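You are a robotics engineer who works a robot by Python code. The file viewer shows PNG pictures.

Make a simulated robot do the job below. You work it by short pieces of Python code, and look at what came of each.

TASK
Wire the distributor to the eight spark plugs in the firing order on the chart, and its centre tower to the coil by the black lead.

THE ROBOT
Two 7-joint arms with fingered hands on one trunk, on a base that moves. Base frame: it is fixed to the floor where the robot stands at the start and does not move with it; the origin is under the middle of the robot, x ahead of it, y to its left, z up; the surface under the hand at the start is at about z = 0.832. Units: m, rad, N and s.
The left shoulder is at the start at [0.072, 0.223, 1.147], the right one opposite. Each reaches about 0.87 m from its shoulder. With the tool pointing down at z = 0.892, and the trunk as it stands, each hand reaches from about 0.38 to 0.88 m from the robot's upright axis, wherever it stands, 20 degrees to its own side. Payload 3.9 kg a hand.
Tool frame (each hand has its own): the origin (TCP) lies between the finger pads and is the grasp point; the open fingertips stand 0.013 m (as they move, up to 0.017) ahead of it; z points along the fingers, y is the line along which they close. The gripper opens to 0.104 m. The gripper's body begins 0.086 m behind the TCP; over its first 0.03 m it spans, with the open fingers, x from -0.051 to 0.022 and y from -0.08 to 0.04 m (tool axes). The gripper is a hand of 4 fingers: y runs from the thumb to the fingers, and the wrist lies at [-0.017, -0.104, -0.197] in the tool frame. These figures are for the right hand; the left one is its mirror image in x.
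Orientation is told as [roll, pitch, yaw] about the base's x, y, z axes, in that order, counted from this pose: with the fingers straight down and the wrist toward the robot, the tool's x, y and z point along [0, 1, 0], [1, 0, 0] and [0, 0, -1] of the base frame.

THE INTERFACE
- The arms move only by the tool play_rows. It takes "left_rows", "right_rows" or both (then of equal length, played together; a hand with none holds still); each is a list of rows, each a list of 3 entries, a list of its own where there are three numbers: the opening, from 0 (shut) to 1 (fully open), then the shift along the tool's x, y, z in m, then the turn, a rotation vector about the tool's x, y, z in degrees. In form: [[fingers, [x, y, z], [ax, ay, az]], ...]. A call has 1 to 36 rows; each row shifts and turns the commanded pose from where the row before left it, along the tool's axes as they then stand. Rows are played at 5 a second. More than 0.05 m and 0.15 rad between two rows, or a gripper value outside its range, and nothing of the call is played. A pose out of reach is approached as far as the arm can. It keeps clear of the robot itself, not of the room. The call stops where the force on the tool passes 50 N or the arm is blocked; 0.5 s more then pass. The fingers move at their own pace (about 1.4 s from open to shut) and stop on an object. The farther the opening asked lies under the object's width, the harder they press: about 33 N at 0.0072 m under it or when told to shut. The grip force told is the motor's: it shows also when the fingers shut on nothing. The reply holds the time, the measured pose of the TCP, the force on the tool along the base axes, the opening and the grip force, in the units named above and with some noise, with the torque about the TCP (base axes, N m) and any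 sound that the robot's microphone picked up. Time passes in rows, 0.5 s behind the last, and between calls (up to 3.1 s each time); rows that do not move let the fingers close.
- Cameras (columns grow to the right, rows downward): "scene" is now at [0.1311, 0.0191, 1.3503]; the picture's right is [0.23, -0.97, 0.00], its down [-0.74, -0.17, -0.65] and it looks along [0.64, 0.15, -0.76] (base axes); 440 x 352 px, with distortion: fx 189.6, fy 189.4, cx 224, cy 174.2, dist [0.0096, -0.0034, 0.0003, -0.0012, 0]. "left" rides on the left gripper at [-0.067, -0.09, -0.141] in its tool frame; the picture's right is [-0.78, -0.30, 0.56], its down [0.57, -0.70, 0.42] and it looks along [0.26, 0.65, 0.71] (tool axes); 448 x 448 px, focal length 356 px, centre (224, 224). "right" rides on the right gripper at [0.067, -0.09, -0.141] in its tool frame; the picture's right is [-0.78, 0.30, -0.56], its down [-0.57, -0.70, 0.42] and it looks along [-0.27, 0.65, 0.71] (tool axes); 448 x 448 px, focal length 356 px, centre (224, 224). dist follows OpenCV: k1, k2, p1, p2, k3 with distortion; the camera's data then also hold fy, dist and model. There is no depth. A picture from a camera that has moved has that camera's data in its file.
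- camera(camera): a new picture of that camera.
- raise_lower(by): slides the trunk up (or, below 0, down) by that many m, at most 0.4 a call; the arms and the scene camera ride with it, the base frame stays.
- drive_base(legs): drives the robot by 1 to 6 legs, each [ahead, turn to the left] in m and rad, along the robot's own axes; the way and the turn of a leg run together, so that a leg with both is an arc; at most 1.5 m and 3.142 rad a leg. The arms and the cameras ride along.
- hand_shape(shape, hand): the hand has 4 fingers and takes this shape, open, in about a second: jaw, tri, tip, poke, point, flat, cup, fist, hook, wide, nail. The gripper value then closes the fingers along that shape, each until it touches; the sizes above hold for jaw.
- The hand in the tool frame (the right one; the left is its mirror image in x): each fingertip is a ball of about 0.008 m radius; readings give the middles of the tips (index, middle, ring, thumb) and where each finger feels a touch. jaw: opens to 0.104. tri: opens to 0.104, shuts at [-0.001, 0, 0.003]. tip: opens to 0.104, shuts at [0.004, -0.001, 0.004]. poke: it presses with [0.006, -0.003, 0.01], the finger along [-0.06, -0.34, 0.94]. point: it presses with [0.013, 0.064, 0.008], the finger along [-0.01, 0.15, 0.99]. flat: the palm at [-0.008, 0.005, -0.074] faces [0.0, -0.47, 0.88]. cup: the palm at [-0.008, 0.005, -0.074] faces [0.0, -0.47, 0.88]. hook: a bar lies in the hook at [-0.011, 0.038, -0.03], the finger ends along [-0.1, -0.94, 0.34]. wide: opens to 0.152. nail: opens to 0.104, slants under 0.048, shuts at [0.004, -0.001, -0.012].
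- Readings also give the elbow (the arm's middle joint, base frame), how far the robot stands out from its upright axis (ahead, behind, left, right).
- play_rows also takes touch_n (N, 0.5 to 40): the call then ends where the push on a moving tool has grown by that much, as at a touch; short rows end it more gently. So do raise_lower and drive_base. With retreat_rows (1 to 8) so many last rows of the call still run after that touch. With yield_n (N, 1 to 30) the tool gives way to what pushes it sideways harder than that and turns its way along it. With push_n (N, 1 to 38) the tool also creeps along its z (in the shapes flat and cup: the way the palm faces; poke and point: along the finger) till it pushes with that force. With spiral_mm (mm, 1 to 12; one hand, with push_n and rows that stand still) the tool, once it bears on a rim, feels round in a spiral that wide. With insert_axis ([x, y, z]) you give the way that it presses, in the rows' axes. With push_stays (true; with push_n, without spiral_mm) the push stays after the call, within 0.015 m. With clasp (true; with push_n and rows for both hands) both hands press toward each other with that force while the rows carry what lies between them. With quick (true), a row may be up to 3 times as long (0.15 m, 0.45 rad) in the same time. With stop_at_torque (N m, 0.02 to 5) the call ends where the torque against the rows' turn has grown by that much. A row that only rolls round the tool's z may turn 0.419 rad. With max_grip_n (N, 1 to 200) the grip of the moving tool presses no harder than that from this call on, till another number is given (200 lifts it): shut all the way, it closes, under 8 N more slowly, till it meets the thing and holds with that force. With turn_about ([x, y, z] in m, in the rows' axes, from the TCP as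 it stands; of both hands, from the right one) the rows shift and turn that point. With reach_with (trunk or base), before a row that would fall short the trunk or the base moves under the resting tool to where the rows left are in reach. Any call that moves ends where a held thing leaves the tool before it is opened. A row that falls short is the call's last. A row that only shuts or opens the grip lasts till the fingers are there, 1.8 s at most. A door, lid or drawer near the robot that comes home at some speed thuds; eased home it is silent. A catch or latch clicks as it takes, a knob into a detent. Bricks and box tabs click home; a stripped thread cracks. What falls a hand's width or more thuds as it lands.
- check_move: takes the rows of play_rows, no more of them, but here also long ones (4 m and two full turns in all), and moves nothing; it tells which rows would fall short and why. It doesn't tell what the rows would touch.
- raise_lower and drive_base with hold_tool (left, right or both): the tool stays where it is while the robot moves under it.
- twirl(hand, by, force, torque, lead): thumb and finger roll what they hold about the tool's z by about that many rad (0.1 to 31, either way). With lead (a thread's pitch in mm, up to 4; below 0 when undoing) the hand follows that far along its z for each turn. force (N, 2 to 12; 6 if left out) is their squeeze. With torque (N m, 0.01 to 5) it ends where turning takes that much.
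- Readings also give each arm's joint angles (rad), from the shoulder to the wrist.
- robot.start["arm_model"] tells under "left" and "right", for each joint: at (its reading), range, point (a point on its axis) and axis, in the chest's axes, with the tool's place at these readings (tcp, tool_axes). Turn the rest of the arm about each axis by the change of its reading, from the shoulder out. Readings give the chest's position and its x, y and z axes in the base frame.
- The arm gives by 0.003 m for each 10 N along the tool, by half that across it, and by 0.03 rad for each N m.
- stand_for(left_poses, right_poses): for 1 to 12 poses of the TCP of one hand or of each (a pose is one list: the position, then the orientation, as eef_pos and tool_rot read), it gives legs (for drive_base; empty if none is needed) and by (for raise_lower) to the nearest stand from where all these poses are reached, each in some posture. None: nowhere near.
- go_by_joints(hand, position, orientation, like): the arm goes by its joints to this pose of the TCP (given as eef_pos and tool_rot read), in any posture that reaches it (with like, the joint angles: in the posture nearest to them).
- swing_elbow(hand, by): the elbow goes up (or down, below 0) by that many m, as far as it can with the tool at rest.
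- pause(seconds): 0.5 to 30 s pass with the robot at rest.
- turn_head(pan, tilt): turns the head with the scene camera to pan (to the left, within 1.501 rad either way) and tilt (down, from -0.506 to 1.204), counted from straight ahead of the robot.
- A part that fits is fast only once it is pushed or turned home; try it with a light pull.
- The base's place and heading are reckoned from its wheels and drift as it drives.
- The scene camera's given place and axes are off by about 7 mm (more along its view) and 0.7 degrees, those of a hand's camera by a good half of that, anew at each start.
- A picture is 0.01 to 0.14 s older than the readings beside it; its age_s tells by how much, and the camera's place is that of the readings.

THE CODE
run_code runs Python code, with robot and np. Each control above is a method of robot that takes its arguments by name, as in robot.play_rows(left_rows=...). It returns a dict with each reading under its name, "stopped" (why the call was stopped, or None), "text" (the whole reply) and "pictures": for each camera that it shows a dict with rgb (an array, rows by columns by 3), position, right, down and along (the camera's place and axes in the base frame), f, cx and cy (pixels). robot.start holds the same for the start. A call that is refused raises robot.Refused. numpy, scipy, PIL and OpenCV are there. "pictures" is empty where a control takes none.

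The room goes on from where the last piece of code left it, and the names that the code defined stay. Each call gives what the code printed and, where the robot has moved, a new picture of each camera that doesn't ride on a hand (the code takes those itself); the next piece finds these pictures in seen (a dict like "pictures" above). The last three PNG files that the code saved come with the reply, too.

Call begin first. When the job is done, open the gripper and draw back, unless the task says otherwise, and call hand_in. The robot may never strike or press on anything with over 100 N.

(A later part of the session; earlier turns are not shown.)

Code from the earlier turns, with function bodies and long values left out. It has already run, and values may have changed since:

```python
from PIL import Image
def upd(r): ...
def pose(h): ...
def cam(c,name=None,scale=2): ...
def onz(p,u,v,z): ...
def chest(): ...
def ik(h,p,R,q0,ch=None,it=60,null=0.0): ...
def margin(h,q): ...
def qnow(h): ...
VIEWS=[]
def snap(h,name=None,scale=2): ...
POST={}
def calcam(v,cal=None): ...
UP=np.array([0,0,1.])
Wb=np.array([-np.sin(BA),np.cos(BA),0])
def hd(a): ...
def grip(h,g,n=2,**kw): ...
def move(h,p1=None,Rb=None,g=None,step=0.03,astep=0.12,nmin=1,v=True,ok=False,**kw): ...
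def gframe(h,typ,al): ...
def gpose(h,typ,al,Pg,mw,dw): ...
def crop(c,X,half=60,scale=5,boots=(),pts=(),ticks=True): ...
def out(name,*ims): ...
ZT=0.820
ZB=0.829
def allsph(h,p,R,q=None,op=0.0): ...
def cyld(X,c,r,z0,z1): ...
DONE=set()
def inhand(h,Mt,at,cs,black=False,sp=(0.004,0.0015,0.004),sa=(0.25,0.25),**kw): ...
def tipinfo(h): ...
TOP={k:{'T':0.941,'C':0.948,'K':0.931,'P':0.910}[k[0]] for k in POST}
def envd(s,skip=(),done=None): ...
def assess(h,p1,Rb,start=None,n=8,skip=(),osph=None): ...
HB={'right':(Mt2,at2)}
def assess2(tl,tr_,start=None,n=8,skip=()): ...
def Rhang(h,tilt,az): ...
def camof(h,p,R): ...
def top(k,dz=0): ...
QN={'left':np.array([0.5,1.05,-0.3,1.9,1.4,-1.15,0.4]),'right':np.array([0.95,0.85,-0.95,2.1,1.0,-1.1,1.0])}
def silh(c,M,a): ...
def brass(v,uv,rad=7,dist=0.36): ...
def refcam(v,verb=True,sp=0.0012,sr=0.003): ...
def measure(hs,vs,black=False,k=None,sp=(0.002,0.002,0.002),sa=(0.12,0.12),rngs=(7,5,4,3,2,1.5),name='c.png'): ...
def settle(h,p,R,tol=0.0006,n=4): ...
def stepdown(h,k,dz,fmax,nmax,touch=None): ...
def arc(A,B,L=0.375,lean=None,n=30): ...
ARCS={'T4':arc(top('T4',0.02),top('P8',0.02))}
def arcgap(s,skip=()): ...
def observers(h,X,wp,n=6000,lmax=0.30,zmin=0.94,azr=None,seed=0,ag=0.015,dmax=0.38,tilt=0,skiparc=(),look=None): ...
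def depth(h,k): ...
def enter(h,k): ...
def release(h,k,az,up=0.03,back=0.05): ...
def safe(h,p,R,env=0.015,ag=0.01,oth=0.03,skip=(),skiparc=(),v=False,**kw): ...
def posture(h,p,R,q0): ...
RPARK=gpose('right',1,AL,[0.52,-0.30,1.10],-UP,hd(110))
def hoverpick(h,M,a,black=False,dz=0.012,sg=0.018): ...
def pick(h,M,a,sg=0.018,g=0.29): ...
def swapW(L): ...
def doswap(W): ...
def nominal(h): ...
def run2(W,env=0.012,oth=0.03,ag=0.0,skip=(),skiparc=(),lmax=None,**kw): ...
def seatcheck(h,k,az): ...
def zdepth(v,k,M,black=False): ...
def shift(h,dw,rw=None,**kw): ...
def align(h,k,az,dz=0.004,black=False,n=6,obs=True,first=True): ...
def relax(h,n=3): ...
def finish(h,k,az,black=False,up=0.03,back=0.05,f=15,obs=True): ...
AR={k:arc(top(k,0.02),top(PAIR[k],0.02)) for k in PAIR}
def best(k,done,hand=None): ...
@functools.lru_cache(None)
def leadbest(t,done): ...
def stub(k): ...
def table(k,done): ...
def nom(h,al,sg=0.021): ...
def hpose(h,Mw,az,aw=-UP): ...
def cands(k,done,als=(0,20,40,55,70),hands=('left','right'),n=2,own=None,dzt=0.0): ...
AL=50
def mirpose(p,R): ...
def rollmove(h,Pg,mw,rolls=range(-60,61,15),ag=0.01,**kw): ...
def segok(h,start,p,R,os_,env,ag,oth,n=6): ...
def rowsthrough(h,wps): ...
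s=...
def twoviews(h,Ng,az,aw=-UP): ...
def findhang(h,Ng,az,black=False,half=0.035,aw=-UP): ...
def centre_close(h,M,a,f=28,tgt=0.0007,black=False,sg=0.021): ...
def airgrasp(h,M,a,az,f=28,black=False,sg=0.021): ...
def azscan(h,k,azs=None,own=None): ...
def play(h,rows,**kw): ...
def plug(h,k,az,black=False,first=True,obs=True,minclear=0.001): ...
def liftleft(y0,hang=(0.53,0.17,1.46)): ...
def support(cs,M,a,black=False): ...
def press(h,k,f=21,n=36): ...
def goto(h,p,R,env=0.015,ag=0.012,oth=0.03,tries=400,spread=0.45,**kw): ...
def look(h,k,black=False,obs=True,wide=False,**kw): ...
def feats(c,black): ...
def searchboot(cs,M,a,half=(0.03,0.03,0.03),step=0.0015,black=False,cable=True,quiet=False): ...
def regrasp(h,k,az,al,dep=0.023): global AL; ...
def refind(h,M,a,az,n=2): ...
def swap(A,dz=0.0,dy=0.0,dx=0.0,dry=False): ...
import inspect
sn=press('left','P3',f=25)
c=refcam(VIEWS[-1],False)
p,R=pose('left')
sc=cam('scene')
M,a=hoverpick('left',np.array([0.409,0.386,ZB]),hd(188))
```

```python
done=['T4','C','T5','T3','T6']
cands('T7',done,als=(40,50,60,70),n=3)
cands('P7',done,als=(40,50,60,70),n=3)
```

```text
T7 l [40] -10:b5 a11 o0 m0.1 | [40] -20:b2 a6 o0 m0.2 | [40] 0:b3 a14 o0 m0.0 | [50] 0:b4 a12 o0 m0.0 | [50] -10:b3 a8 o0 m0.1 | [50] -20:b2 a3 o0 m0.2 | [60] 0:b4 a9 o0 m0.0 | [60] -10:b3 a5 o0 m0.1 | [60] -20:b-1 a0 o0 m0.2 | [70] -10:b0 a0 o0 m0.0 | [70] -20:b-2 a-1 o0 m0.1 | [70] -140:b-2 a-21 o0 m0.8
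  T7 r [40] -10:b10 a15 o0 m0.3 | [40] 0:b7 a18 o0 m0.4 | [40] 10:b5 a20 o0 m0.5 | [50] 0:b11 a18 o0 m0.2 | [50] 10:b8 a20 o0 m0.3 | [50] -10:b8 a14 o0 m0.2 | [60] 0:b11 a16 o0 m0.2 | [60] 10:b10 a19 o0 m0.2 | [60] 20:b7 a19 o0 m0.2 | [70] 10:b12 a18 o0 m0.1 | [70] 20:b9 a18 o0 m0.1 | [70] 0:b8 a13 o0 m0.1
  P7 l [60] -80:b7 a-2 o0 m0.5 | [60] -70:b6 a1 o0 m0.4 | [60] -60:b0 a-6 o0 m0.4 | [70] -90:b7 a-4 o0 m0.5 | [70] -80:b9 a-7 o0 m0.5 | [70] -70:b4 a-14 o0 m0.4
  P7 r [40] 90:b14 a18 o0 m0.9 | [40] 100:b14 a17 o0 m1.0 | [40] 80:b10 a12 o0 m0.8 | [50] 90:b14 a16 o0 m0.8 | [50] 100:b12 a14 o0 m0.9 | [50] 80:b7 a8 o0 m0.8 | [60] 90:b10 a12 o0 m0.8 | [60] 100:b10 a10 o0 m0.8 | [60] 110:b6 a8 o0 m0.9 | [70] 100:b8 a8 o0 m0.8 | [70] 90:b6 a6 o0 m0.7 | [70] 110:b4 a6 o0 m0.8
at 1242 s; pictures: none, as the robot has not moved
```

```python
def envall(s,skip=(),done=None,n=3):
    o=[]; sk=list(skip)
    done=DONE if done is None else done
    X=s[:,:3]; r={}
    r['cap']=cyld(X,POST['C'],0.066,0.8,0.910)
    for k,Q in POST.items():
        if k in skip: continue
        t=TOP[k]; r[k]=np.minimum(np.minimum(cyld(X,Q,0.0053,0.83,t-0.0075),cyld(X,Q,0.003,0.83,t)),cyld(X,Q,0.009,0.83,t-(0.035 if k[0]=='P' else 0.027)))
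        if k in done: r[k]=np.minimum(cyld(X,Q,0.009,0.83,t+0.009),cyld(X,Q,0.005,t,t+0.045))
    r={k:((v-s[:,3]).min(),int((v-s[:,3]).argmin())) for k,v in r.items()}
    return ' '.join('%s:%.0f(%d)'%(k,r[k][0]*1000,r[k][1]) for k in sorted(r,key=lambda k:r[k][0])[:n])
keep=dict(HB); c,Cx=chest()
for al in (50,60):
    HB['left']=nom('left',al)
    for az in (20,10,0,-10,-20,-30):
        p,R=hpose('left',top('T7',-0.023),az); t=[]
        for dz in (0,-0.07,0.07):
            q,e=ik('left',p,R,QN['left'],(c+UP*dz,Cx),it=40,null=0.1); t.append('%.2f%s'%(margin('left',q),'X' if e>0.002 else ''))
        print(al,az,envall(allsph('left',p,R,None,0.003),('T7',)),t,q.round(1))
HB.clear(); HB.update(keep)
```

```text
50 20 T8:-6(23) C:13(1) cap:16(20) ['0.04X', '0.04X', '0.04X'] [ 0.5 -0.4 -0.9  0.9 -0.6 -1.9  3. ]
50 10 T8:-1(23) C:10(3) cap:16(20) ['0.04X', '0.04X', '0.04X'] [ 0.5 -0.4 -0.9  0.9 -0.6 -1.9  3. ]
50 0 T8:5(22) C:6(3) T1:15(25) ['0.04', '0.04X', '0.04'] [ 0.4 -0.4 -0.9  1.  -0.8 -1.7  2.8]
50 -10 C:4(3) T8:8(35) T6:12(0) ['0.12', '0.10', '0.11'] [ 0.2 -0.3 -0.9  1.1 -0.9 -1.6  2.7]
50 -20 C:2(5) T1:5(36) T8:6(34) ['0.22', '0.21', '0.20'] [ 0.2 -0.2 -0.9  1.3 -0.9 -1.5  2.5]
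50 -30 C:-3(6) T1:0(36) T8:5(34) ['0.31', '0.31', '0.28'] [ 0.1 -0.1 -0.9  1.4 -0.9 -1.3  2.4]
60 20 T8:-4(23) C:11(2) cap:17(20) ['0.04X', '0.04X', '0.04X'] [ 0.6 -0.4 -0.8  0.9 -0.4 -2.   3. ]
60 10 T8:1(23) C:8(3) cap:17(20) ['0.04X', '0.04X', '0.04'] [ 0.6 -0.4 -1.   0.8 -0.3 -1.9  3. ]
60 0 C:5(3) T8:6(22) T6:14(0) ['0.04', '0.04X', '0.04'] [ 0.4 -0.4 -0.9  1.  -0.6 -1.8  2.7]
60 -10 C:3(3) T8:10(21) T6:11(0) ['0.12', '0.04', '0.12'] [ 0.4 -0.3 -0.9  1.1 -0.7 -1.7  2.6]
60 -20 C:-1(6) T6:8(0) T8:10(34) ['0.21', '0.10', '0.21'] [ 0.3 -0.2 -0.9  1.2 -0.7 -1.6  2.4]
60 -30 C:-4(24) T6:5(0) T1:9(36) ['0.30', '0.12', '0.30'] [ 0.3 -0.1 -1.   1.4 -0.7 -1.5  2.3]
at 1242 s; pictures: none, as the robot has not moved
```

```python
keep=dict(HB)
HB['left']=nom('left',55); HB['right']=nom('right',58)
wp=hpose('right',top('P7',0.016),95)
O=observers('left',top('P7',0.006),wp,12000,tilt=25,lmax=0.29,azr=(20,200),dmax=0.42,ag=0.008)
HB.pop('right')
wp=hpose('left',top('T7',0.0),-14)
O2=observers('right',top('T7',0.006),wp,8000,tilt=25,azr=(20,200),dmax=0.40,ag=0.008)
HB.clear(); HB.update(keep)
```

```text
0 az -126 tilt 2 [ 0.696 -0.068  0.964] look -95 down 52 dist 0.29 [397. 309.]
  1 az -141 tilt 24 [0.67  0.046 0.987] look -86 down 29 dist 0.40 [357. 250.]
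  2 az -124 tilt 6 [ 0.643 -0.067  1.039] look -74 down 57 dist 0.35 [321. 335.]
  3 az -94 tilt 22 [0.517 0.056 0.981] look -46 down 29 dist 0.41 [399. 238.]
  4 az -95 tilt 19 [ 0.483 -0.026  0.977] look -33 down 31 dist 0.39 [306. 233.]
  5 az -81 tilt 24 [ 0.468 -0.083  0.947] look -15 down 26 dist 0.36 [295. 230.]
  6 az -56 tilt 8 [ 0.506 -0.121  0.94 ] look -1 down 40 dist 0.29 [322. 233.]
  7 az -65 tilt 21 [ 0.496 -0.136  0.952] look 2 down 32 dist 0.32 [284. 253.]
  8 az -45 tilt 9 [ 0.494 -0.164  0.942] look 15 down 39 dist 0.30 [298. 226.]
  0 az 83 tilt 17 [ 0.41  -0.159  0.944] look 24 down 24 dist 0.30 [144. 190.]
  1 az 87 tilt 24 [ 0.459 -0.163  0.942] look 30 down 23 dist 0.26 [122. 222.]
  2 az 106 tilt 25 [ 0.449 -0.287  0.941] look 56 down 16 dist 0.37 [ 78. 179.]
at 1242 s; pictures: none, as the robot has not moved
```

```python
c=calcam(VIEWS[-1]); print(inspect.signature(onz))
for uv in ((218,338),(240,318),(262,298),(285,280),(305,268)):
    X=onz(c,uv,ZT+0.004); d=X-M; print(uv,'along %.1f side %.1f'%(-(d@a)*1000,(d@np.cross(UP,-a))*1000))
p,R=gpose('left',2,0,M-a*0.018,a,-UP); print(R.round(2)); s=allsph('left',p,R,None,0.004)
for i in (0,12,24):
    pass
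lo=s[s[:,2]-s[:,3]<ZT+0.012]; print(np.c_[-((lo[:,:3]-M)@a)*1000,((lo[:,:3]-M)@np.cross(UP,-a))*1000,(lo[:,2]-ZT)*1000,lo[:,3]*1000].round(1))
```

```text
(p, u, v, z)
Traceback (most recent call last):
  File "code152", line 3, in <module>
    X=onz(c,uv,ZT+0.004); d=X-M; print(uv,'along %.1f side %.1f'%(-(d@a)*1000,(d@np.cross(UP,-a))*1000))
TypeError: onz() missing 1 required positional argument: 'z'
at 1242 s; pictures: none, as the robot has not moved
```

```python
for uv in ((218,338),(240,318),(262,298),(285,280),(305,268)):
    X=onz(c,*uv,ZT+0.004); d=X-M; print(uv,'along %.1f side %.1f'%(-(d@a)*1000,(d@np.cross(UP,-a))*1000))
p,R=gpose('left',2,0,M-a*0.018,a,-UP); print(R.round(2)); s=allsph('left',p,R,None,0.004)
lo=s[s[:,2]-s[:,3]<ZT+0.012]; print(np.c_[-((lo[:,:3]-M)@a)*1000,((lo[:,:3]-M)@np.cross(UP,-a))*1000,(lo[:,2]-ZT)*1000,lo[:,3]*1000].round(1))
```

```text
(218, 338) along 60.9 side 35.3
(240, 318) along 40.3 side 30.8
(262, 298) along 20.1 side 26.4
(285, 280) along 0.3 side 23.7
(305, 268) along -15.2 side 23.8
[[ 0.99  0.1  -0.  ]
 [ 0.1  -0.99 -0.  ]
 [-0.    0.   -1.  ]]
[[  8.3 -18.5   9.    7.5]
 [  8.  -22.   14.3   7.8]
 [  7.6 -25.5  19.6   8.2]
 [ 16.3  19.    9.5   8.5]
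 [ 16.3  22.   16.5   8.8]
 [ 27.3 -17.    9.    7.5]
 [ 27.3 -22.   13.    7.8]
 [ 27.3 -27.   17.    8.2]]
at 1242 s; pictures: none, as the robot has not moved
```

```python
pick('left',M-Wb*0.004,a,g=0.26)
```

```text
settle left 3 [ 0.0004  0.0007 -0.0016]
  ! ['touch@13']
  touch at [ 0.0016 -0.0013 -0.0005]
  tips [-0.008, 0.0122, 0.0042] [0.0103, 0.0137, 0.004] [0.0012, -0.0165, 0.0029] touch [[-0.0088, 0.0091, 0.0058], [0.011, 0.0084, 0.0029], None, [0.0016, -0.0097, 0.0021]] w 0.0116 15.1
  tips [-0.008, 0.0122, 0.0042] [0.0114, 0.0126, 0.0039] [0.0006, -0.0145, 0.0018] touch [[-0.0082, 0.0071, 0.0048], [0.0117, 0.0083, 0.0031], None, [-0.0003, -0.01, 0.0019]] w 0.0098 25.3
at 1256 s; pictures: scene, c.png
```

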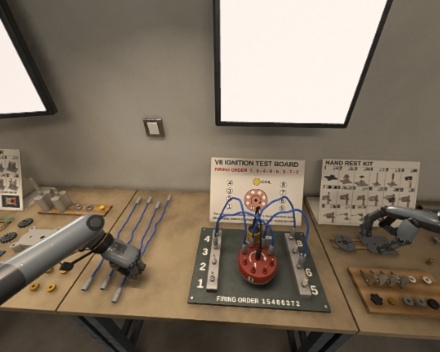

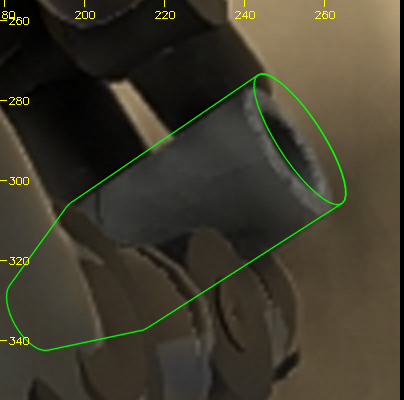

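```python
Ng=liftleft(0.39,hang=(0.515,0.21,1.505)); print(Ng)
M,a,cs=findhang('right',Ng,85); print(M,a,support(cs,M,a))
```

```text
roll 60 [ 0.5  1.   0.   0.9  2.6 -1.8 -0.6]
  roll 15 [ 0.5  1.1  0.2  1.3  2.4 -1.3  0.5]
  roll 0 [ 0.6  1.3  0.1  1.7  2.4 -1.   0.9]
  roll 0 [ 0.5  1.4  0.2  1.9  2.4 -0.9  1.1]
  tips [-0.008, 0.0122, 0.0042] [0.0113, 0.0115, 0.0043] [0.0007, -0.0156, 0.0025] touch [[-0.0076, 0.0076, 0.0045], [0.0113, 0.0076, 0.004], None, [0.0009, -0.01, 0.0017]] w 0.0086 25.7
[0.514  0.21   1.0846]
  search [-0.005  0.007 -0.003] 2.83
fit M [0.5096 0.2167 1.0611] a [ 0.0062 -0.0003 -1.    ] n [50, 50] rms 0.52 sd [0.0001 0.0001 0.0002 0.004  0.0044]
[0.5096 0.2167 1.0611] [ 0.0062 -0.0003 -1.    ] 85.88472631798601
at 1287 s; pictures: scene, c.png
```

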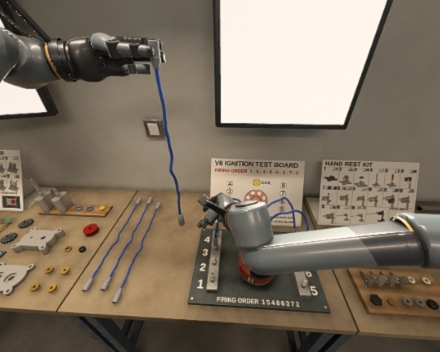

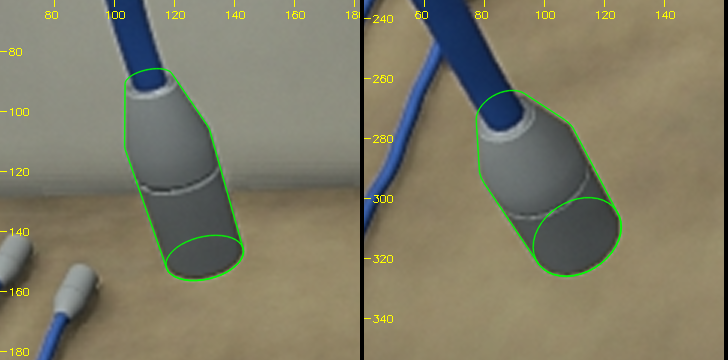

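```python
def airgrasp(h,M,a,az,f=28,black=False,sg=0.021,tgt=None):
    if tgt is None: tgt=0.0002 if h=='right' else 0.0007
    m,d=gframe(h,1,AL); pg,Rg=gpose(h,1,AL,M-a*sg,a,hd(az)); pg=pg-Rg@d*tgt; pre=pg-Rg@m*0.005-Rg@d*0.035
    safe(h,pre,Rg,g=0.38,ag=0.0); move(h,pg,Rg,step=0.006,v=False); grip(h,0.32,2); upd(robot.pause(seconds=0.6))
    centre_close(h,M,a,f,tgt=tgt,black=black,sg=sg)
airgrasp('right',M,a,85,sg=0.0195)
swap('left',dz=0.05,dy=0.035,dx=-0.01,dry=True)
```

```text
err d -0.7 m 0.4 y 0.0
  err d -0.6 m 0.7 y 0.1
  tips [0.0082, 0.0124, 0.0041] [-0.0107, 0.0114, 0.0045] [-0.0001, -0.0138, 0.0028] touch [[0.0058, 0.0086, 0.0033], [-0.0095, 0.0072, 0.0078], None, [-0.0001, -0.0079, 0.0036]] w 0.007 28.3
  inhand M [-0.0152 -0.0022  0.0194] a [-0.631  -0.0318  0.7751] alpha 50.9 s 0.0197 off [-0.0011 -0.0006 -0.0009]
   {'l': (0.0, 0.6, (0.277, 'monitor'), [0.5, 0.9, 0.5, 1.9, 2.0, -1.3, 1.2]), 'r': (0.0, 0.54, (0.144, 'P3'), [1.1, 0.4, -1.1, 2.0, 0.4, -1.3, 2.0]), 'oth': 0.153, 'len': 0.358}
   {'l': (0.0, 0.41, (0.241, 'table'), [0.5, 0.6, 0.7, 1.6, 2.1, -1.6, 0.1]), 'r': (0.0, 0.47, (0.224, 'P3'), [2.1, 0.5, -1.4, 1.7, 1.3, -1.5, 0.9]), 'oth': 0.117, 'len': 0.219}
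   {'l': (0.0, 0.07, (0.261, 'table'), [0.9, 1.4, -0.3, 1.7, 2.3, -1.9, -1.1]), 'r': (0.0, 0.49, (0.267, 'monitor'), [2.2, 0.5, -1.5, 1.7, 0.8, -1.3, 0.4]), 'oth': 0.09, 'len': 0.238}
   {'l': (0.0, 0.25, (0.202, 'P3'), [0.1, 1.1, 0.2, 2.1, 2.1, -1.4, -2.0]), 'r': (0.0, 0.67, (0.258, 'monitor'), [2.0, 0.6, -1.5, 1.8, 0.3, -1.2, 0.1]), 'oth': 0.098, 'len': 0.342}
at 1296 s; pictures: scene, c.png
```

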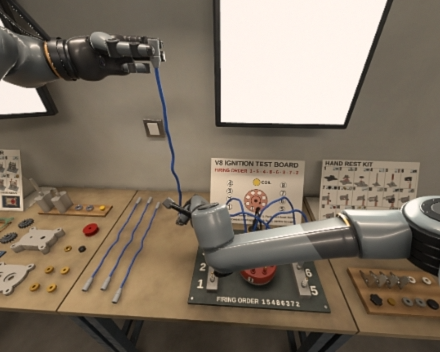

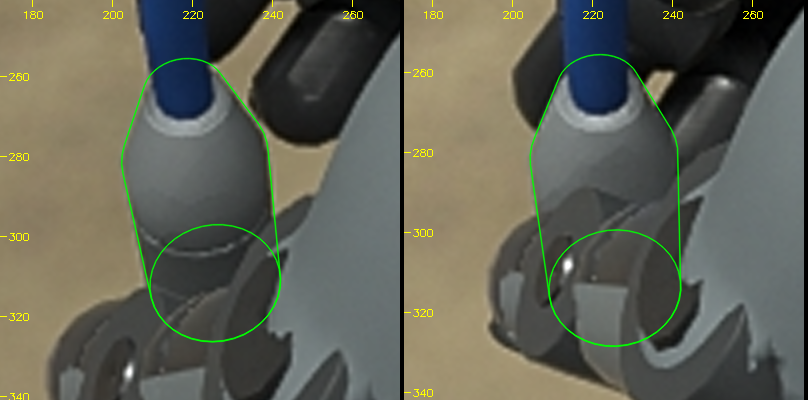

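```python
swap('left',dz=0.04,dy=0.035,dry=True)
swap('left',dz=0.04,dy=0.035)
move('left',[0.52,0.40,1.16],pose('left')[1],v=False)
posture('left',*gpose('left',1,AL,[0.53,0.42,1.14],-UP,hd(-100)),[0.16,1.28,0.2,1.78,1.76,-1.35,0.02])
Ng=pose('right')[0]+[-0.075,0.035,-0.395]
M,a,cs=findhang('left',Ng,-90); sc=support(cs,M,a); print(M,a,sc); tipinfo('right')
```

```text
{'l': (0.0, 0.6, (0.277, 'monitor'), [0.5, 0.9, 0.5, 1.9, 2.0, -1.3, 1.2]), 'r': (0.0, 0.54, (0.144, 'P3'), [1.1, 0.4, -1.1, 2.0, 0.4, -1.3, 2.0]), 'oth': 0.153, 'len': 0.358}
   {'l': (0.0, 0.4, (0.241, 'table'), [0.5, 0.6, 0.7, 1.6, 2.1, -1.6, 0.1]), 'r': (0.0, 0.48, (0.223, 'P3'), [2.0, 0.5, -1.4, 1.6, 1.3, -1.5, 0.9]), 'oth': 0.117, 'len': 0.219}
   {'l': (0.0, 0.07, (0.254, 'monitor'), [0.9, 1.4, -0.3, 1.6, 2.2, -1.9, -1.1]), 'r': (0.0, 0.51, (0.257, 'monitor'), [2.2, 0.5, -1.5, 1.7, 0.8, -1.3, 0.4]), 'oth': 0.09, 'len': 0.238}
   {'l': (0.0, 0.26, (0.189, 'P3'), [0.1, 1.1, 0.1, 2.1, 2.1, -1.4, -2.0]), 'r': (0.0, 0.68, (0.248, 'monitor'), [2.0, 0.6, -1.5, 1.8, 0.2, -1.2, 0.1]), 'oth': 0.098, 'len': 0.342}
  tips [0.0086, 0.0112, 0.0039] [-0.0107, 0.0114, 0.0045] [0.0003, -0.011, 0.0013] touch [[0.0066, 0.0094, 0.0016], [-0.0085, 0.0085, 0.0058], None, [0.0001, -0.0068, 0.0036]] w 0.0061 28.2
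[-0.1  1.2  0.4  2.1  2.3 -1.4 -2.1] [ 2.4  0.6 -1.9  1.8  0.4 -1.   0.5]
L p [0.5305, 0.4213, 1.1453] rot [-0.694, 0.002, -0.176] F [-0.4, -0.4, 0.8] w 0.0699 0.1 q [0.12, 1.18, 0.3, 1.63, 1.86, -1.37, 0.12] 
  search [ 0.001 -0.001 -0.001] 2.7
fit M [0.5245 0.2013 1.065 ] a [ 0.0023 -0.0378 -0.9993] n [49, 49] rms 0.78 sd [0.0001 0.0001 0.0002 0.0046 0.0043]
[0.5245 0.2013 1.065 ] [ 0.0023 -0.0378 -0.9993] 66.90781898055694
  tips [0.0086, 0.0112, 0.0039] [-0.0107, 0.0114, 0.0045] [0.0003, -0.011, 0.0013] touch [[0.0064, 0.0093, 0.0016], [-0.0089, 0.0082, 0.0067], None, [0.0003, -0.0074, 0.0032]] w 0.0061 28.9
at 1325 s; pictures: scene, e.png, c.png
```

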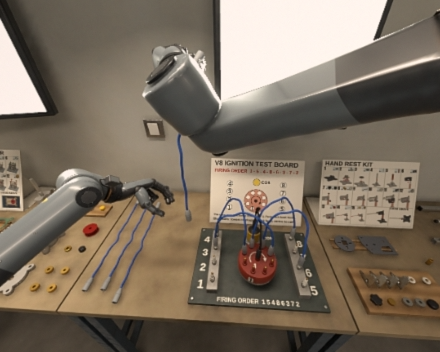

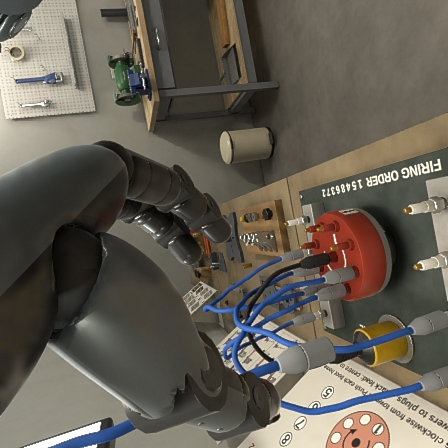

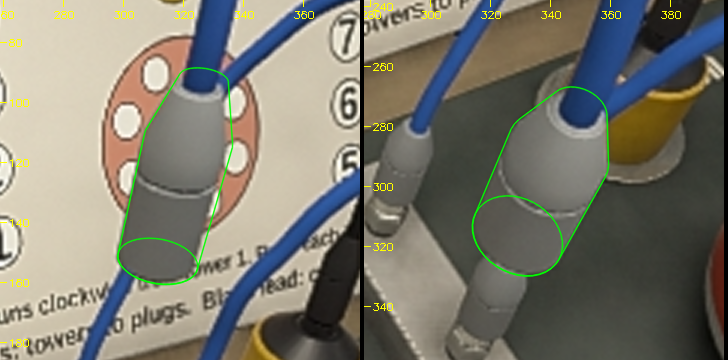

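```python
M,a=refind('left',M,a,-90,n=1); print(M,a)
airgrasp('left',M,a,-90,sg=0.0195); tipinfo('right')
```

```text
fit M [0.5265 0.1997 1.0619] a [-0.0122 -0.0257 -0.9996] n [49, 49] rms 0.65 sd [0.0001 0.0001 0.0002 0.005  0.0049]
  support 74
[0.5265 0.1997 1.0619] [-0.0122 -0.0257 -0.9996]
  err d 0.6 m -1.5 y 4.4
  err d -0.3 m 0.3 y -0.9
  tips [-0.0081, 0.0106, 0.0036] [0.0112, 0.0106, 0.0039] [-0.0001, -0.0137, 0.0019] touch [[-0.0059, 0.0067, 0.002], [0.0084, 0.0073, 0.0055], None, [-0.0004, -0.0075, 0.0017]] w 0.0087 27.7
  inhand M [ 0.0112 -0.0012  0.0211] a [ 0.5275 -0.0262  0.8491] alpha 58.2 s 0.0187 off [-0.0003  0.0003  0.0002]
  tips [0.0086, 0.0112, 0.0039] [-0.0107, 0.0114, 0.0045] [0.0003, -0.011, 0.0013] touch [[0.0064, 0.0094, 0.0026], [-0.0084, 0.0079, 0.0056], None, [-0.0003, -0.0061, 0.0018]] w 0.0061 28.4
at 1341 s; pictures: scene, d.png, c.png
```

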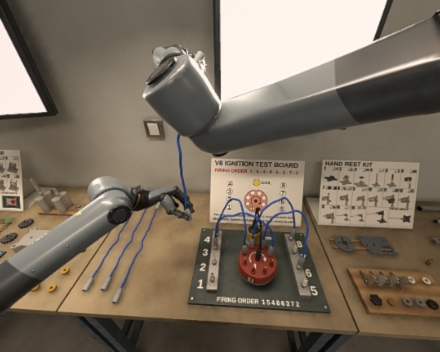

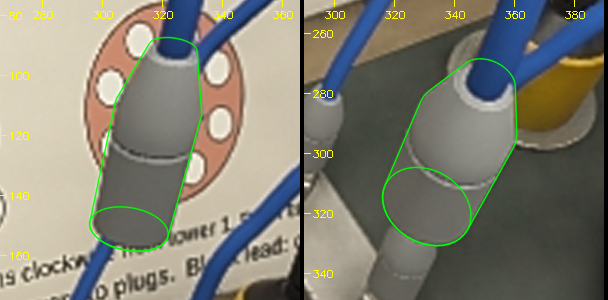

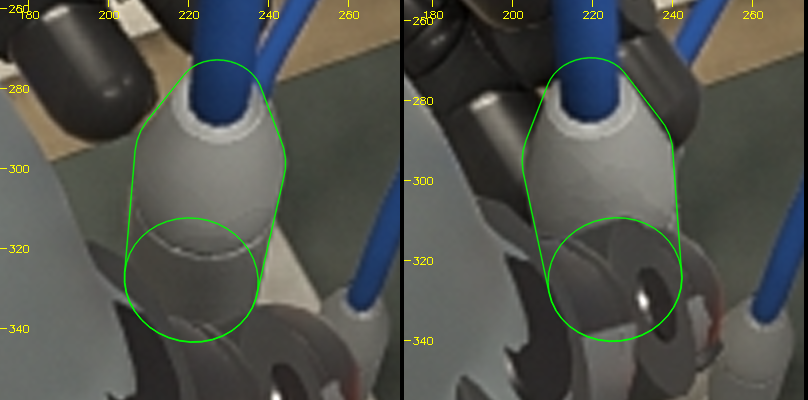

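```python
wp=hpose('right',top('P7',0.016),95)
O=observers('left',top('P7',0.006),wp,9000,tilt=25,lmax=0.27,azr=(50,120),dmax=0.41,ag=0.012,look=(-45,-8))
o=O[0]
W=[(hpose('left',[0.49,0.18,1.10],-90),(np.array([0.57,0.04,1.34]),Rhang('right',40,120))),
   (hpose('left',[0.46,0.09,1.11],-90),hpose('right',[0.58,-0.12,1.17],100)),
   (hpose('left',[0.46,0.0,1.07],-88),hpose('right',[0.61,-0.22,1.11],95)),
   ((o[1]+UP*0.03,o[2]),hpose('right',[0.61,-0.215,0.99],95)),
   ((o[1],o[2]),hpose('right',top('P7',0.022)-Wb*0.03,95)),
   ((o[1],o[2]),wp)]
s=None
for w in W:
    o_,s=assess2(*w,s,skip=('P7',)); print(o_,[arcgap(allsph(h,*s[h])) for h in s])
```

```text
0 az -87 tilt 13 [0.473 0.02  0.945] look -35 down 28 dist 0.38 [381. 176.]
  1 az -81 tilt 23 [ 0.464 -0.075  0.954] look -15 down 26 dist 0.36 [308. 227.]
  2 az -77 tilt 23 [ 0.472 -0.093  0.955] look -11 down 28 dist 0.35 [304. 236.]
{'l': (0.0, 0.06, (0.141, 'P3'), [0.0, 1.2, -0.1, 2.5, 1.1, -1.0, 1.1]), 'r': (0.0, 0.44, (0.254, 'monitor'), [2.1, 0.7, -1.5, 1.8, 1.2, -1.6, 0.8]), 'oth': 0.103, 'len': 0.348} [0.117, 0.217]
{'l': (0.0, 0.04, (0.164, 'T3'), [0.2, -0.2, -0.2, 2.5, 0.1, -1.9, 0.4]), 'r': (0.0, 0.37, (0.2, 'T6'), [1.3, 1.5, -1.2, 2.1, 1.7, -0.6, 0.9]), 'oth': 0.12, 'len': 0.249} [0.093, 0.071]
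{'l': (0.0, 0.04, (0.104, 'C'), [0.2, 0.2, -0.6, 2.4, 0.1, -1.6, 1.0]), 'r': (0.0, 0.41, (0.173, 'chart2'), [1.0, 1.5, -1.0, 1.9, 1.9, -0.5, 0.6]), 'oth': 0.213, 'len': 0.269} [0.062, 0.086]
{'l': (0.0, 0.11, (0.043, 'T3'), [-0.1, 0.4, -0.7, 2.3, -0.1, -0.9, 1.0]), 'r': (0.0, 0.58, (0.064, 'P6'), [0.7, 1.4, -1.0, 1.8, 1.6, -0.4, 0.6]), 'oth': 0.229, 'len': 0.277} [0.043, 0.046]
{'l': (0.0, 0.24, (0.026, 'T2'), [-0.1, 0.5, -0.7, 2.2, -0.2, -0.8, 1.1]), 'r': (0.0, 0.68, (0.035, 'P8'), [0.6, 1.2, -0.9, 1.7, 1.5, -0.4, 0.6]), 'oth': 0.226, 'len': 0.276} [0.042, 0.036]
{'l': (0.0, 0.3, (0.026, 'T2'), [-0.1, 0.5, -0.8, 2.2, -0.2, -0.8, 1.2]), 'r': (0.0, 0.77, (0.02, 'P8'), [0.6, 1.1, -0.9, 1.7, 1.3, -0.4, 0.7]), 'oth': 0.199, 'len': 0.265} [0.042, 0.019]
at 1341 s; pictures: none, as the robot has not moved
```

```python
o=O[1]
pl,Rl=pose('left')
W=[((pl+UP*0.01,Rl),(np.array([0.57,0.04,1.34]),Rhang('right',40,120))),
   (hpose('left',[0.515,0.10,1.10],-88),hpose('right',[0.58,-0.12,1.17],100)),
   (hpose('left',[0.49,0.0,1.04],-86),hpose('right',[0.61,-0.21,1.11],95)),
   ((o[1]+UP*0.02+[0,0.02,0],o[2]),hpose('right',[0.61,-0.215,0.99],95)),
   ((o[1],o[2]),hpose('right',top('P7',0.022)-Wb*0.03,95)),
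   ((o[1],o[2]),wp)]
s=None
for w in W:
    o_,s=assess2(*w,s,skip=('P7',)); print(o_,[arcgap(allsph(h,*s[h])) for h in s])
```

```text
{'l': (0.0, 0.28, (0.138, 'P3'), [0.1, 1.1, -0.1, 2.2, 1.2, -0.9, 0.9]), 'r': (0.0, 0.44, (0.254, 'monitor'), [2.1, 0.7, -1.5, 1.8, 1.2, -1.6, 0.8]), 'oth': 0.143, 'len': 0.351} [0.1, 0.217]
{'l': (0.0, 0.11, (0.142, 'P3'), [0.4, 1.0, -0.4, 2.4, 0.8, -1.2, 1.3]), 'r': (0.0, 0.37, (0.2, 'T6'), [1.3, 1.5, -1.2, 2.1, 1.7, -0.6, 0.9]), 'oth': 0.165, 'len': 0.263} [0.05, 0.071]
{'l': (0.0, 0.1, (0.067, 'C'), [0.4, 0.7, -0.8, 2.3, 0.3, -1.3, 1.5]), 'r': (0.0, 0.41, (0.171, 'P6'), [1.0, 1.5, -1.0, 2.0, 1.8, -0.5, 0.7]), 'oth': 0.208, 'len': 0.252} [0.023, 0.077]
{'l': (0.0, 0.18, (0.041, 'C'), [0.1, 0.4, -1.0, 2.1, -0.7, -1.0, 1.6]), 'r': (0.0, 0.56, (0.064, 'P6'), [0.7, 1.4, -1.0, 1.8, 1.7, -0.4, 0.6]), 'oth': 0.18, 'len': 0.247} [0.048, 0.046]
{'l': (0.0, 0.43, (0.031, 'T8'), [-0.0, 0.3, -1.0, 2.0, -0.8, -0.9, 1.6]), 'r': (0.0, 0.68, (0.035, 'P8'), [0.6, 1.2, -0.9, 1.7, 1.5, -0.4, 0.6]), 'oth': 0.163, 'len': 0.225} [0.05, 0.036]
{'l': (0.0, 0.52, (0.031, 'T8'), [-0.0, 0.3, -1.0, 2.0, -0.8, -0.9, 1.6]), 'r': (0.0, 0.77, (0.02, 'P8'), [0.6, 1.1, -0.9, 1.7, 1.3, -0.4, 0.7]), 'oth': 0.141, 'len': 0.21} [0.05, 0.019]
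at 1341 s; pictures: none, as the robot has not moved
```

```python
run2(W[:3],step=0.015,lmax=0.39,env=0.008,ag=0.003)
sc=cam('scene'); Image.fromarray(sc['rgb'][110:330,150:400]).resize((1000,880),Image.LANCZOS).save('d.png')
run2(W[3:],step=0.012,lmax=0.39,env=0.008,ag=0.003,skip=('P7',))
upd(robot.pause(seconds=0.6)); tipinfo('right'); tipinfo('left')
M,a=look('right','P7',wide=True)
out('e.png',VIEWS[-2]['rgb'],VIEWS[-1]['rgb'])
```

```text
tips [0.0086, 0.0112, 0.0039] [-0.0107, 0.0114, 0.0045] [0.0006, -0.011, 0.0027] touch [[0.0058, 0.0092, 0.0028], [-0.0075, 0.0083, 0.0065], None, [-0.0004, -0.006, 0.0021]] w 0.0047 28.2
  tips [-0.0081, 0.0106, 0.0036] [0.0109, 0.0109, 0.0044] [-0.0004, -0.0138, 0.0021] touch [[-0.0062, 0.0074, 0.0014], [0.0082, 0.0079, 0.0047], None, [-0.0002, -0.008, 0.0017]] w 0.0068 28.2
  rel post [ 0.3  5.6 16.4] tilt [-7.8 15.3] alpha 67 sup 53
at 1358 s; pictures: scene, d.png, c.png, e.png
```

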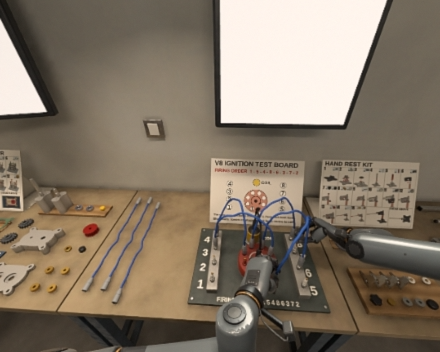

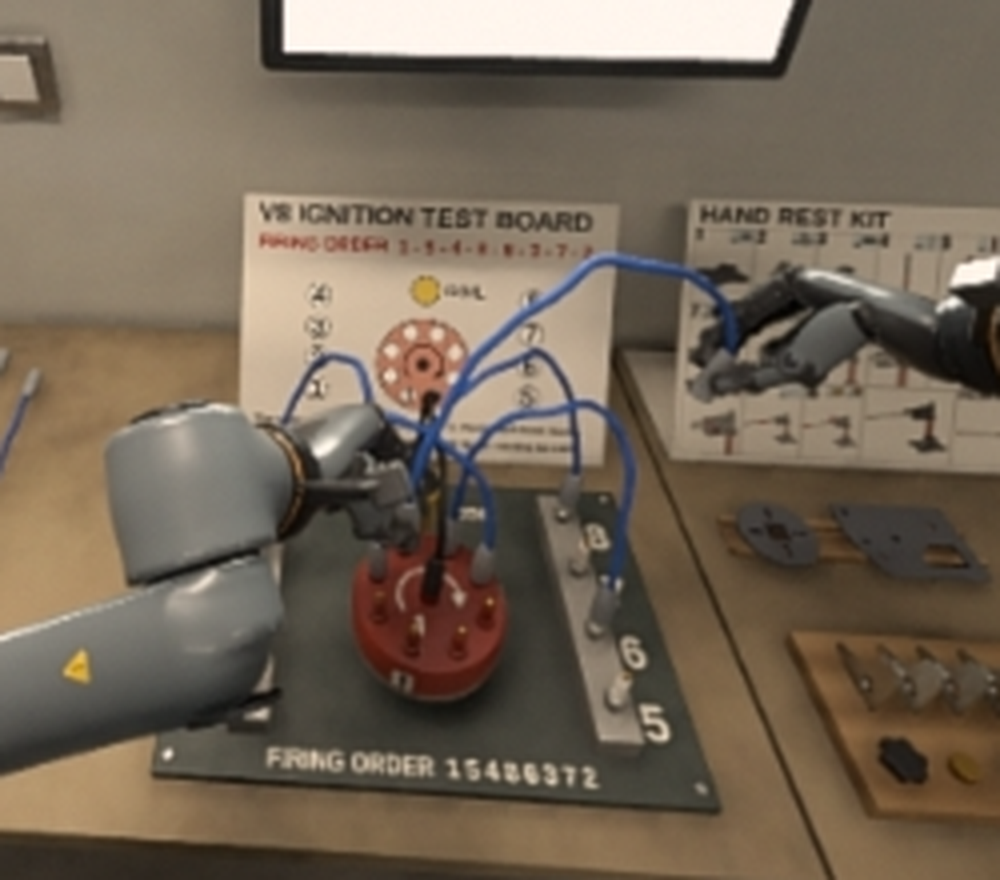

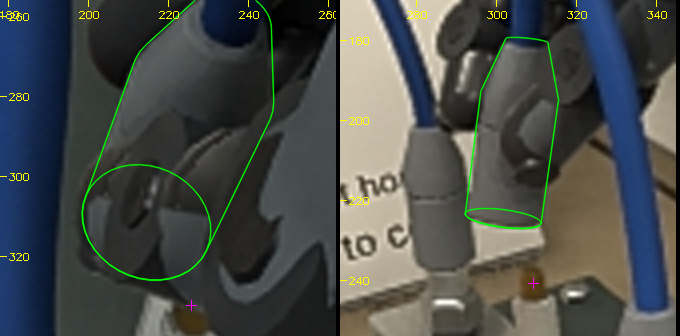

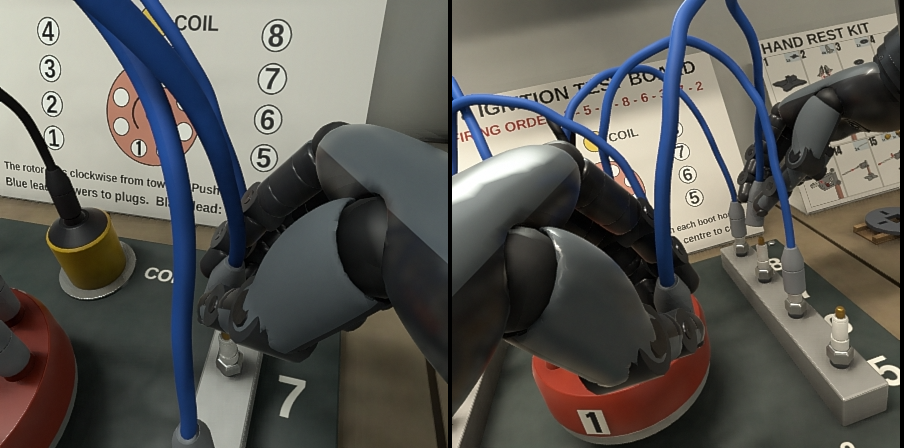

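```python
azscan('right','P7',range(80,121,5))
best=max(range(85,116,5),key=lambda az:(lambda s:min(envd(s,('P7',))[0],arcgap(s)))(allsph('right',*hpose('right',top('P7',-0.023),az),None,0.002))); print(best)
AZ=best
sn=plug('right','P7',AZ); tipinfo('right')
```

```text
right P7 80: e-6 a-6 m0.7 | 85: e-3 a-2 m0.7 | 90: e0 a1 m0.7 | 95: e4 a6 m0.8 | 100: e8 a10 m0.8 | 105: e12 a14 m0.8 | 110: e11 a13 m0.8 | 115: e8 a10 m0.9 | 120: e5 a7 m0.9
105
  seat clearance (0.013602271180781224, 'P6') arc 0.015 oth 0.105
  rel post [ 1.8 -1.6  6.2] tilt [ 1.4 -1.8] alpha 65 sup 51
  rel post [-0.5 -0.1  5.5] tilt [-1.4  1.3] alpha 66 sup 48
  ! ['touch@10']
  entered, depth 5.5 xy [0.4 0.2] [0.5, 0.4, 0.1]
  ! ['heard: snap', 'touch@32']
  pressed, depth 24.6 [-2.6, -1.6, 5.7] 0.0046
snap True
  seen depth 21.8
  tips [0.0084, 0.0098, 0.0031] [-0.0116, 0.0107, 0.0034] [0.0001, -0.0101, 0.0023] touch [[0.006, 0.0094, 0.0026], [-0.0082, 0.0076, 0.0056], None, [0.0008, -0.0057, 0.002]] w 0.0046 30.1
at 1372 s; pictures: scene, c.png, d.png
```

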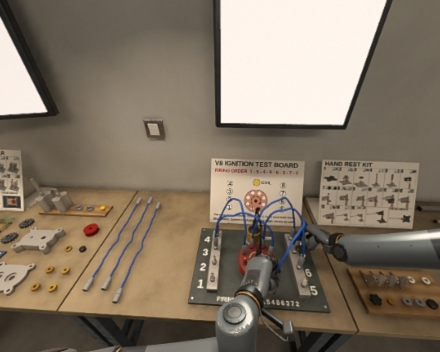

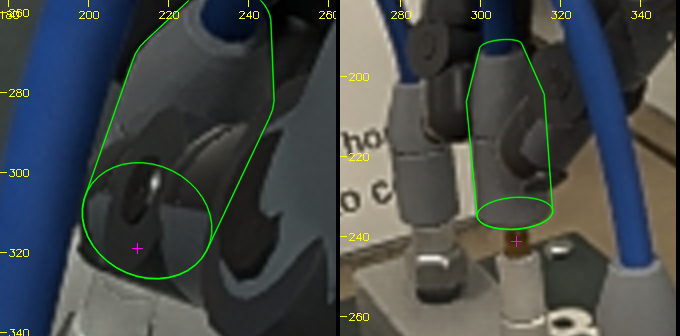

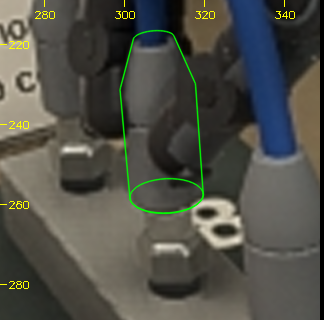

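```python
finish('right','P7',AZ,up=0.02,back=0.06)
v=snap('left'); Mt,at,M2,a2=inhand('left',*HB['left'],[refcam(v,False)],sp=(0.002,0.002,0.002),sa=(0.12,0.12),rngs=(5,4,3,2,1.5)); HB['left']=(Mt,at)
out('c.png',crop(refcam(v,False),M2-a2*0.02,50,4,[(M2,a2)])); tipinfo('left')
for az in (5,0,-5,-10,-15,-20,-25,-30):
    p,R=hpose('left',top('T7',-0.023),az); q,e=ik('left',p,R,qnow('left'),it=40,null=0.1)
    print(az,envall(allsph('left',p,R,None,0.001),('T7',)),'%.2f%s'%(margin('left',q),'X' if e>0.002 else ''),q.round(1),arcgap(allsph('left',p,R,q,0.001)))
```

```text
relaxed [ 0.3 -0.6  5.8]
  ! ['touch@11']
  pressed, depth 24.6 [-1.2, -1.1, 5.9] 0.0043
  relaxed [0.8 0.2 6.3]
  tips [0.0094, 0.0219, 0.0039] [-0.0111, 0.0223, 0.0035] [0.0002, -0.0218, 0.0026] touch None w 0.0283 0.0
R p [0.632, -0.2265, 0.95] rot [0.439, -0.137, 0.259] F [-0.8, -0.2, -0.1] w 0.0278 0.1 q [1.18, 1.28, -1.64, 1.69, 1.86, -0.14, 0.23] 
  seen depth 21.9
  inhand M [ 0.0091 -0.0075  0.0208] a [ 0.3743 -0.2088  0.9035] alpha 67.5 s 0.0184 off [ 0.0005 -0.0026 -0.0008]
  tips [-0.008, 0.0102, 0.0027] [0.0109, 0.0109, 0.0044] [0.0005, -0.0141, 0.0016] touch [[-0.0054, 0.0074, 0.0022], [0.008, 0.0068, 0.0059], None, [0.0, -0.0088, 0.0016]] w 0.0071 27.9
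5 T8:6(22) C:7(3) T6:15(0) 0.04X [ 0.6 -0.4 -0.8  0.9 -0.5 -2.   2.6] 0.012
0 C:7(3) T8:8(22) T6:13(0) 0.04X [ 0.6 -0.4 -0.8  1.  -0.6 -2.   2.5] 0.011
-5 C:7(3) T8:10(21) T6:11(0) 0.04X [ 0.5 -0.4 -0.8  1.  -0.7 -2.   2.4] 0.01
-10 C:7(6) T6:9(0) T8:12(21) 0.04X [ 0.5 -0.4 -0.9  1.  -0.7 -2.   2.4] 0.008
-15 C:5(23) T6:8(0) T8:13(20) 0.05 [ 0.5 -0.4 -0.9  1.1 -0.8 -1.9  2.3] 0.007
-20 C:3(24) T6:6(0) T8:14(34) 0.07 [ 0.4 -0.3 -0.9  1.2 -0.8 -1.8  2.2] 0.007
-25 C:0(24) T6:5(0) T8:13(34) 0.12 [ 0.4 -0.3 -0.9  1.2 -0.8 -1.8  2.1] 0.005
-30 C:-2(24) T6:4(0) T8:12(33) 0.17 [ 0.3 -0.2 -0.9  1.3 -0.8 -1.7  2.1] 0.002
at 1386 s; pictures: scene, d.png, c.png
```

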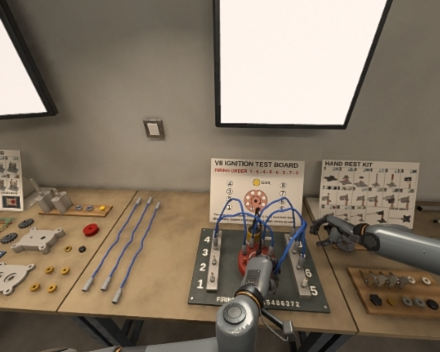

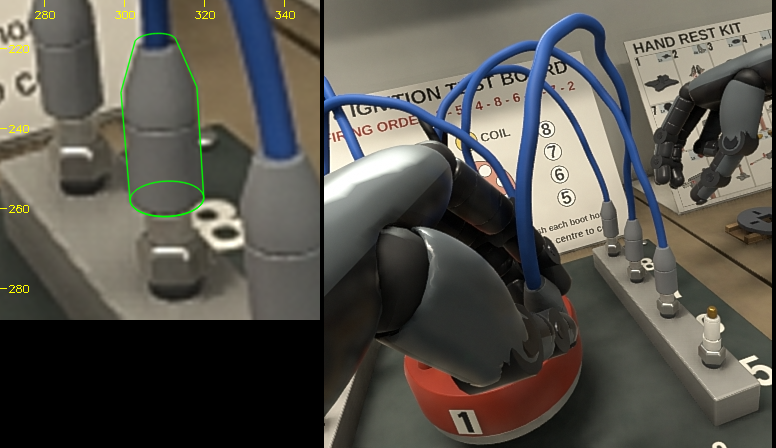

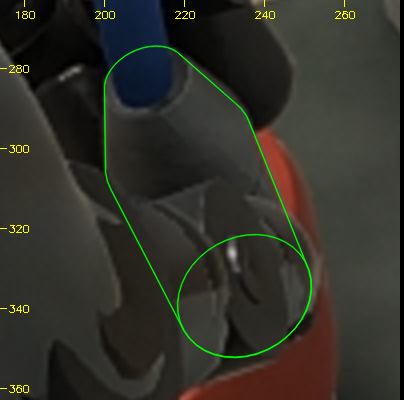

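```python
for k in ('T8','T1','P5'):
  for az in (-20,-30,-40,-50,-60,-70,-80):
    p,R=hpose('left',top(k,-0.010),az); q,e=ik('left',p,R,qnow('left'),it=40,null=0.1)
    print(k,az,envall(allsph('left',p,R,None,0.005),(k,)),'%.2f%s'%(margin('left',q),'X' if e>0.002 else ''),arcgap(allsph('left',p,R,q,0.005)))
HB['right']=nom('right',45)
for k in ('T8','T1'):
  for az in (0,20,40,60,80):
    p,R=hpose('right',top(k,-0.010),az); q,e=ik('right',p,R,QN['right'],it=40,null=0.1)
    print('R',k,az,envall(allsph('right',p,R,None,0.006),(k,)),'%.2f%s'%(margin('right',q),'X' if e>0.002 else ''),arcgap(allsph('right',p,R,q,0.005)))
HB.pop('right')
```

```text
T8 -20 T1:7(20) C:10(0) T7:22(10) 0.10 0.015
T8 -30 C:9(1) T1:9(20) T7:25(10) 0.19 0.012
T8 -40 C:8(3) T1:12(20) T7:27(0) 0.30 0.009
T8 -50 C:6(5) T1:15(20) T7:23(0) 0.42 0.007
T8 -60 C:4(23) T1:18(20) T7:20(0) 0.54 0.006
T8 -70 C:0(23) T7:17(0) T1:22(20) 0.60 0.002
T8 -80 C:-6(26) T7:14(0) T1:24(33) 0.54 -0.004
T1 -20 T8:11(10) T2:12(0) C:25(0) 0.16 0.032
T1 -30 T2:12(20) T8:13(10) C:21(0) 0.26 0.028
T1 -40 T2:9(20) T8:16(10) C:18(0) 0.37 0.024
T1 -50 T2:7(20) C:14(0) T8:18(10) 0.47 0.02
T1 -60 T2:7(20) C:11(0) T8:21(10) 0.56 0.017
T1 -70 T2:8(20) C:10(0) T3:17(26) 0.50 0.013
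T1 -80 C:8(1) T2:10(20) T3:12(26) 0.45 0.011
P5 -20 P6:28(0) cap:56(23) T7:61(25) 0.04 0.032
P5 -30 P6:25(0) cap:55(23) T7:59(26) 0.04 0.029
P5 -40 P6:22(0) cap:55(23) T7:57(26) 0.06 0.026
P5 -50 P6:21(0) cap:53(36) T7:54(36) 0.14 0.024
P5 -60 P6:19(3) T7:49(36) cap:50(36) 0.24 0.02
P5 -70 P6:17(5) T7:47(36) cap:48(36) 0.34 0.018
P5 -80 P6:16(5) T7:47(37) cap:48(36) 0.44 0.016
R T8 0 T1:10(10) T7:19(0) C:24(10) 0.25 0.031
R T8 20 T1:10(10) T7:15(0) cap:28(20) 0.45 0.038
R T8 40 T7:11(21) T1:14(10) C:26(0) 0.44 0.032
R T8 60 T7:4(22) C:19(0) T1:20(10) 0.36 0.025
R T8 80 T7:2(22) C:13(0) T6:18(23) 0.35 0.02
R T1 0 T8:10(21) T2:15(10) C:25(0) 0.23 0.03
R T1 20 T8:3(22) C:18(0) T2:22(10) 0.41 0.024
R T1 40 T8:3(22) C:12(0) T7:24(23) 0.50 0.019
R T1 60 C:9(1) T8:10(22) T7:20(24) 0.40 0.011
R T1 80 C:1(23) T7:11(36) T8:12(34) 0.37 0.004
at 1386 s; pictures: none, as the robot has not moved
```

```python
ARCS['T7']=AR['T7']
wp=hpose('left',top('T8',0.016),-38)
O=observers('right',top('T8',0.006),wp,8000,tilt=25,azr=(40,160),dmax=0.36,ag=0.012,look=(25,110))
print(assess('left',*wp,skip=('T8',)))
```

```text
0 az 85 tilt 24 [ 0.43  -0.141  0.942] look 29 down 23 dist 0.26 [116. 223.]
  1 az 85 tilt 25 [ 0.484 -0.152  0.943] look 39 down 27 dist 0.23 [ 52. 257.]
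  2 az 114 tilt 22 [ 0.47  -0.159  0.949] look 57 down 25 dist 0.27 [132. 225.]
  3 az 119 tilt 25 [ 0.482 -0.186  0.95 ] look 64 down 22 dist 0.29 [113. 220.]
  4 az 132 tilt 23 [ 0.518 -0.225  0.966] look 80 down 23 dist 0.33 [ 92. 219.]
  5 az 146 tilt 15 [ 0.563 -0.239  0.965] look 96 down 25 dist 0.35 [ 88. 189.]
  6 az 153 tilt 1 [ 0.578 -0.232  0.994] look 106 down 35 dist 0.36 [105. 182.]
{'err': 0.0, 'mg': 0.22, 'env': (0.011, 'C'), 'oth': 0.097, 'q': array([ 0.15, -0.19, -0.92,  1.62, -0.93, -1.68,  1.79])}
at 1386 s; pictures: none, as the robot has not moved
```

```python
o=O[4]
p,R=pose('right'); safe('right',p+[0,-0.03,0.02],R,env=0.01,ag=0.004,step=0.012)
goto('right',o[1],o[2],env=0.012,ag=0.01,g=0.3)
w0=hpose('left',top('T8',0.025)+hd(211)*0.02,-40)
safe('left',*w0,env=0.006,ag=0.003,step=0.01,astep=0.08); safe('left',*wp,env=0.006,ag=0.003,skip=('T8',),step=0.008)
upd(robot.pause(seconds=0.6)); tipinfo('left')
M,a=look('left','T8',wide=True)
out('e.png',VIEWS[-2]['rgb'],VIEWS[-1]['rgb'])
```

```text
tips [-0.0082, 0.0089, 0.0036] [0.0109, 0.0109, 0.0044] [0.0005, -0.0141, 0.0016] touch [[-0.0045, 0.0072, 0.0021], [0.0086, 0.0063, 0.0049], None, [0.0013, -0.0079, 0.0014]] w 0.0063 28.0
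  rel post [ 1.8  3.  18.1] tilt [3.9 3.4] alpha 69 sup 45
at 1393 s; pictures: scene, c.png, e.png
```

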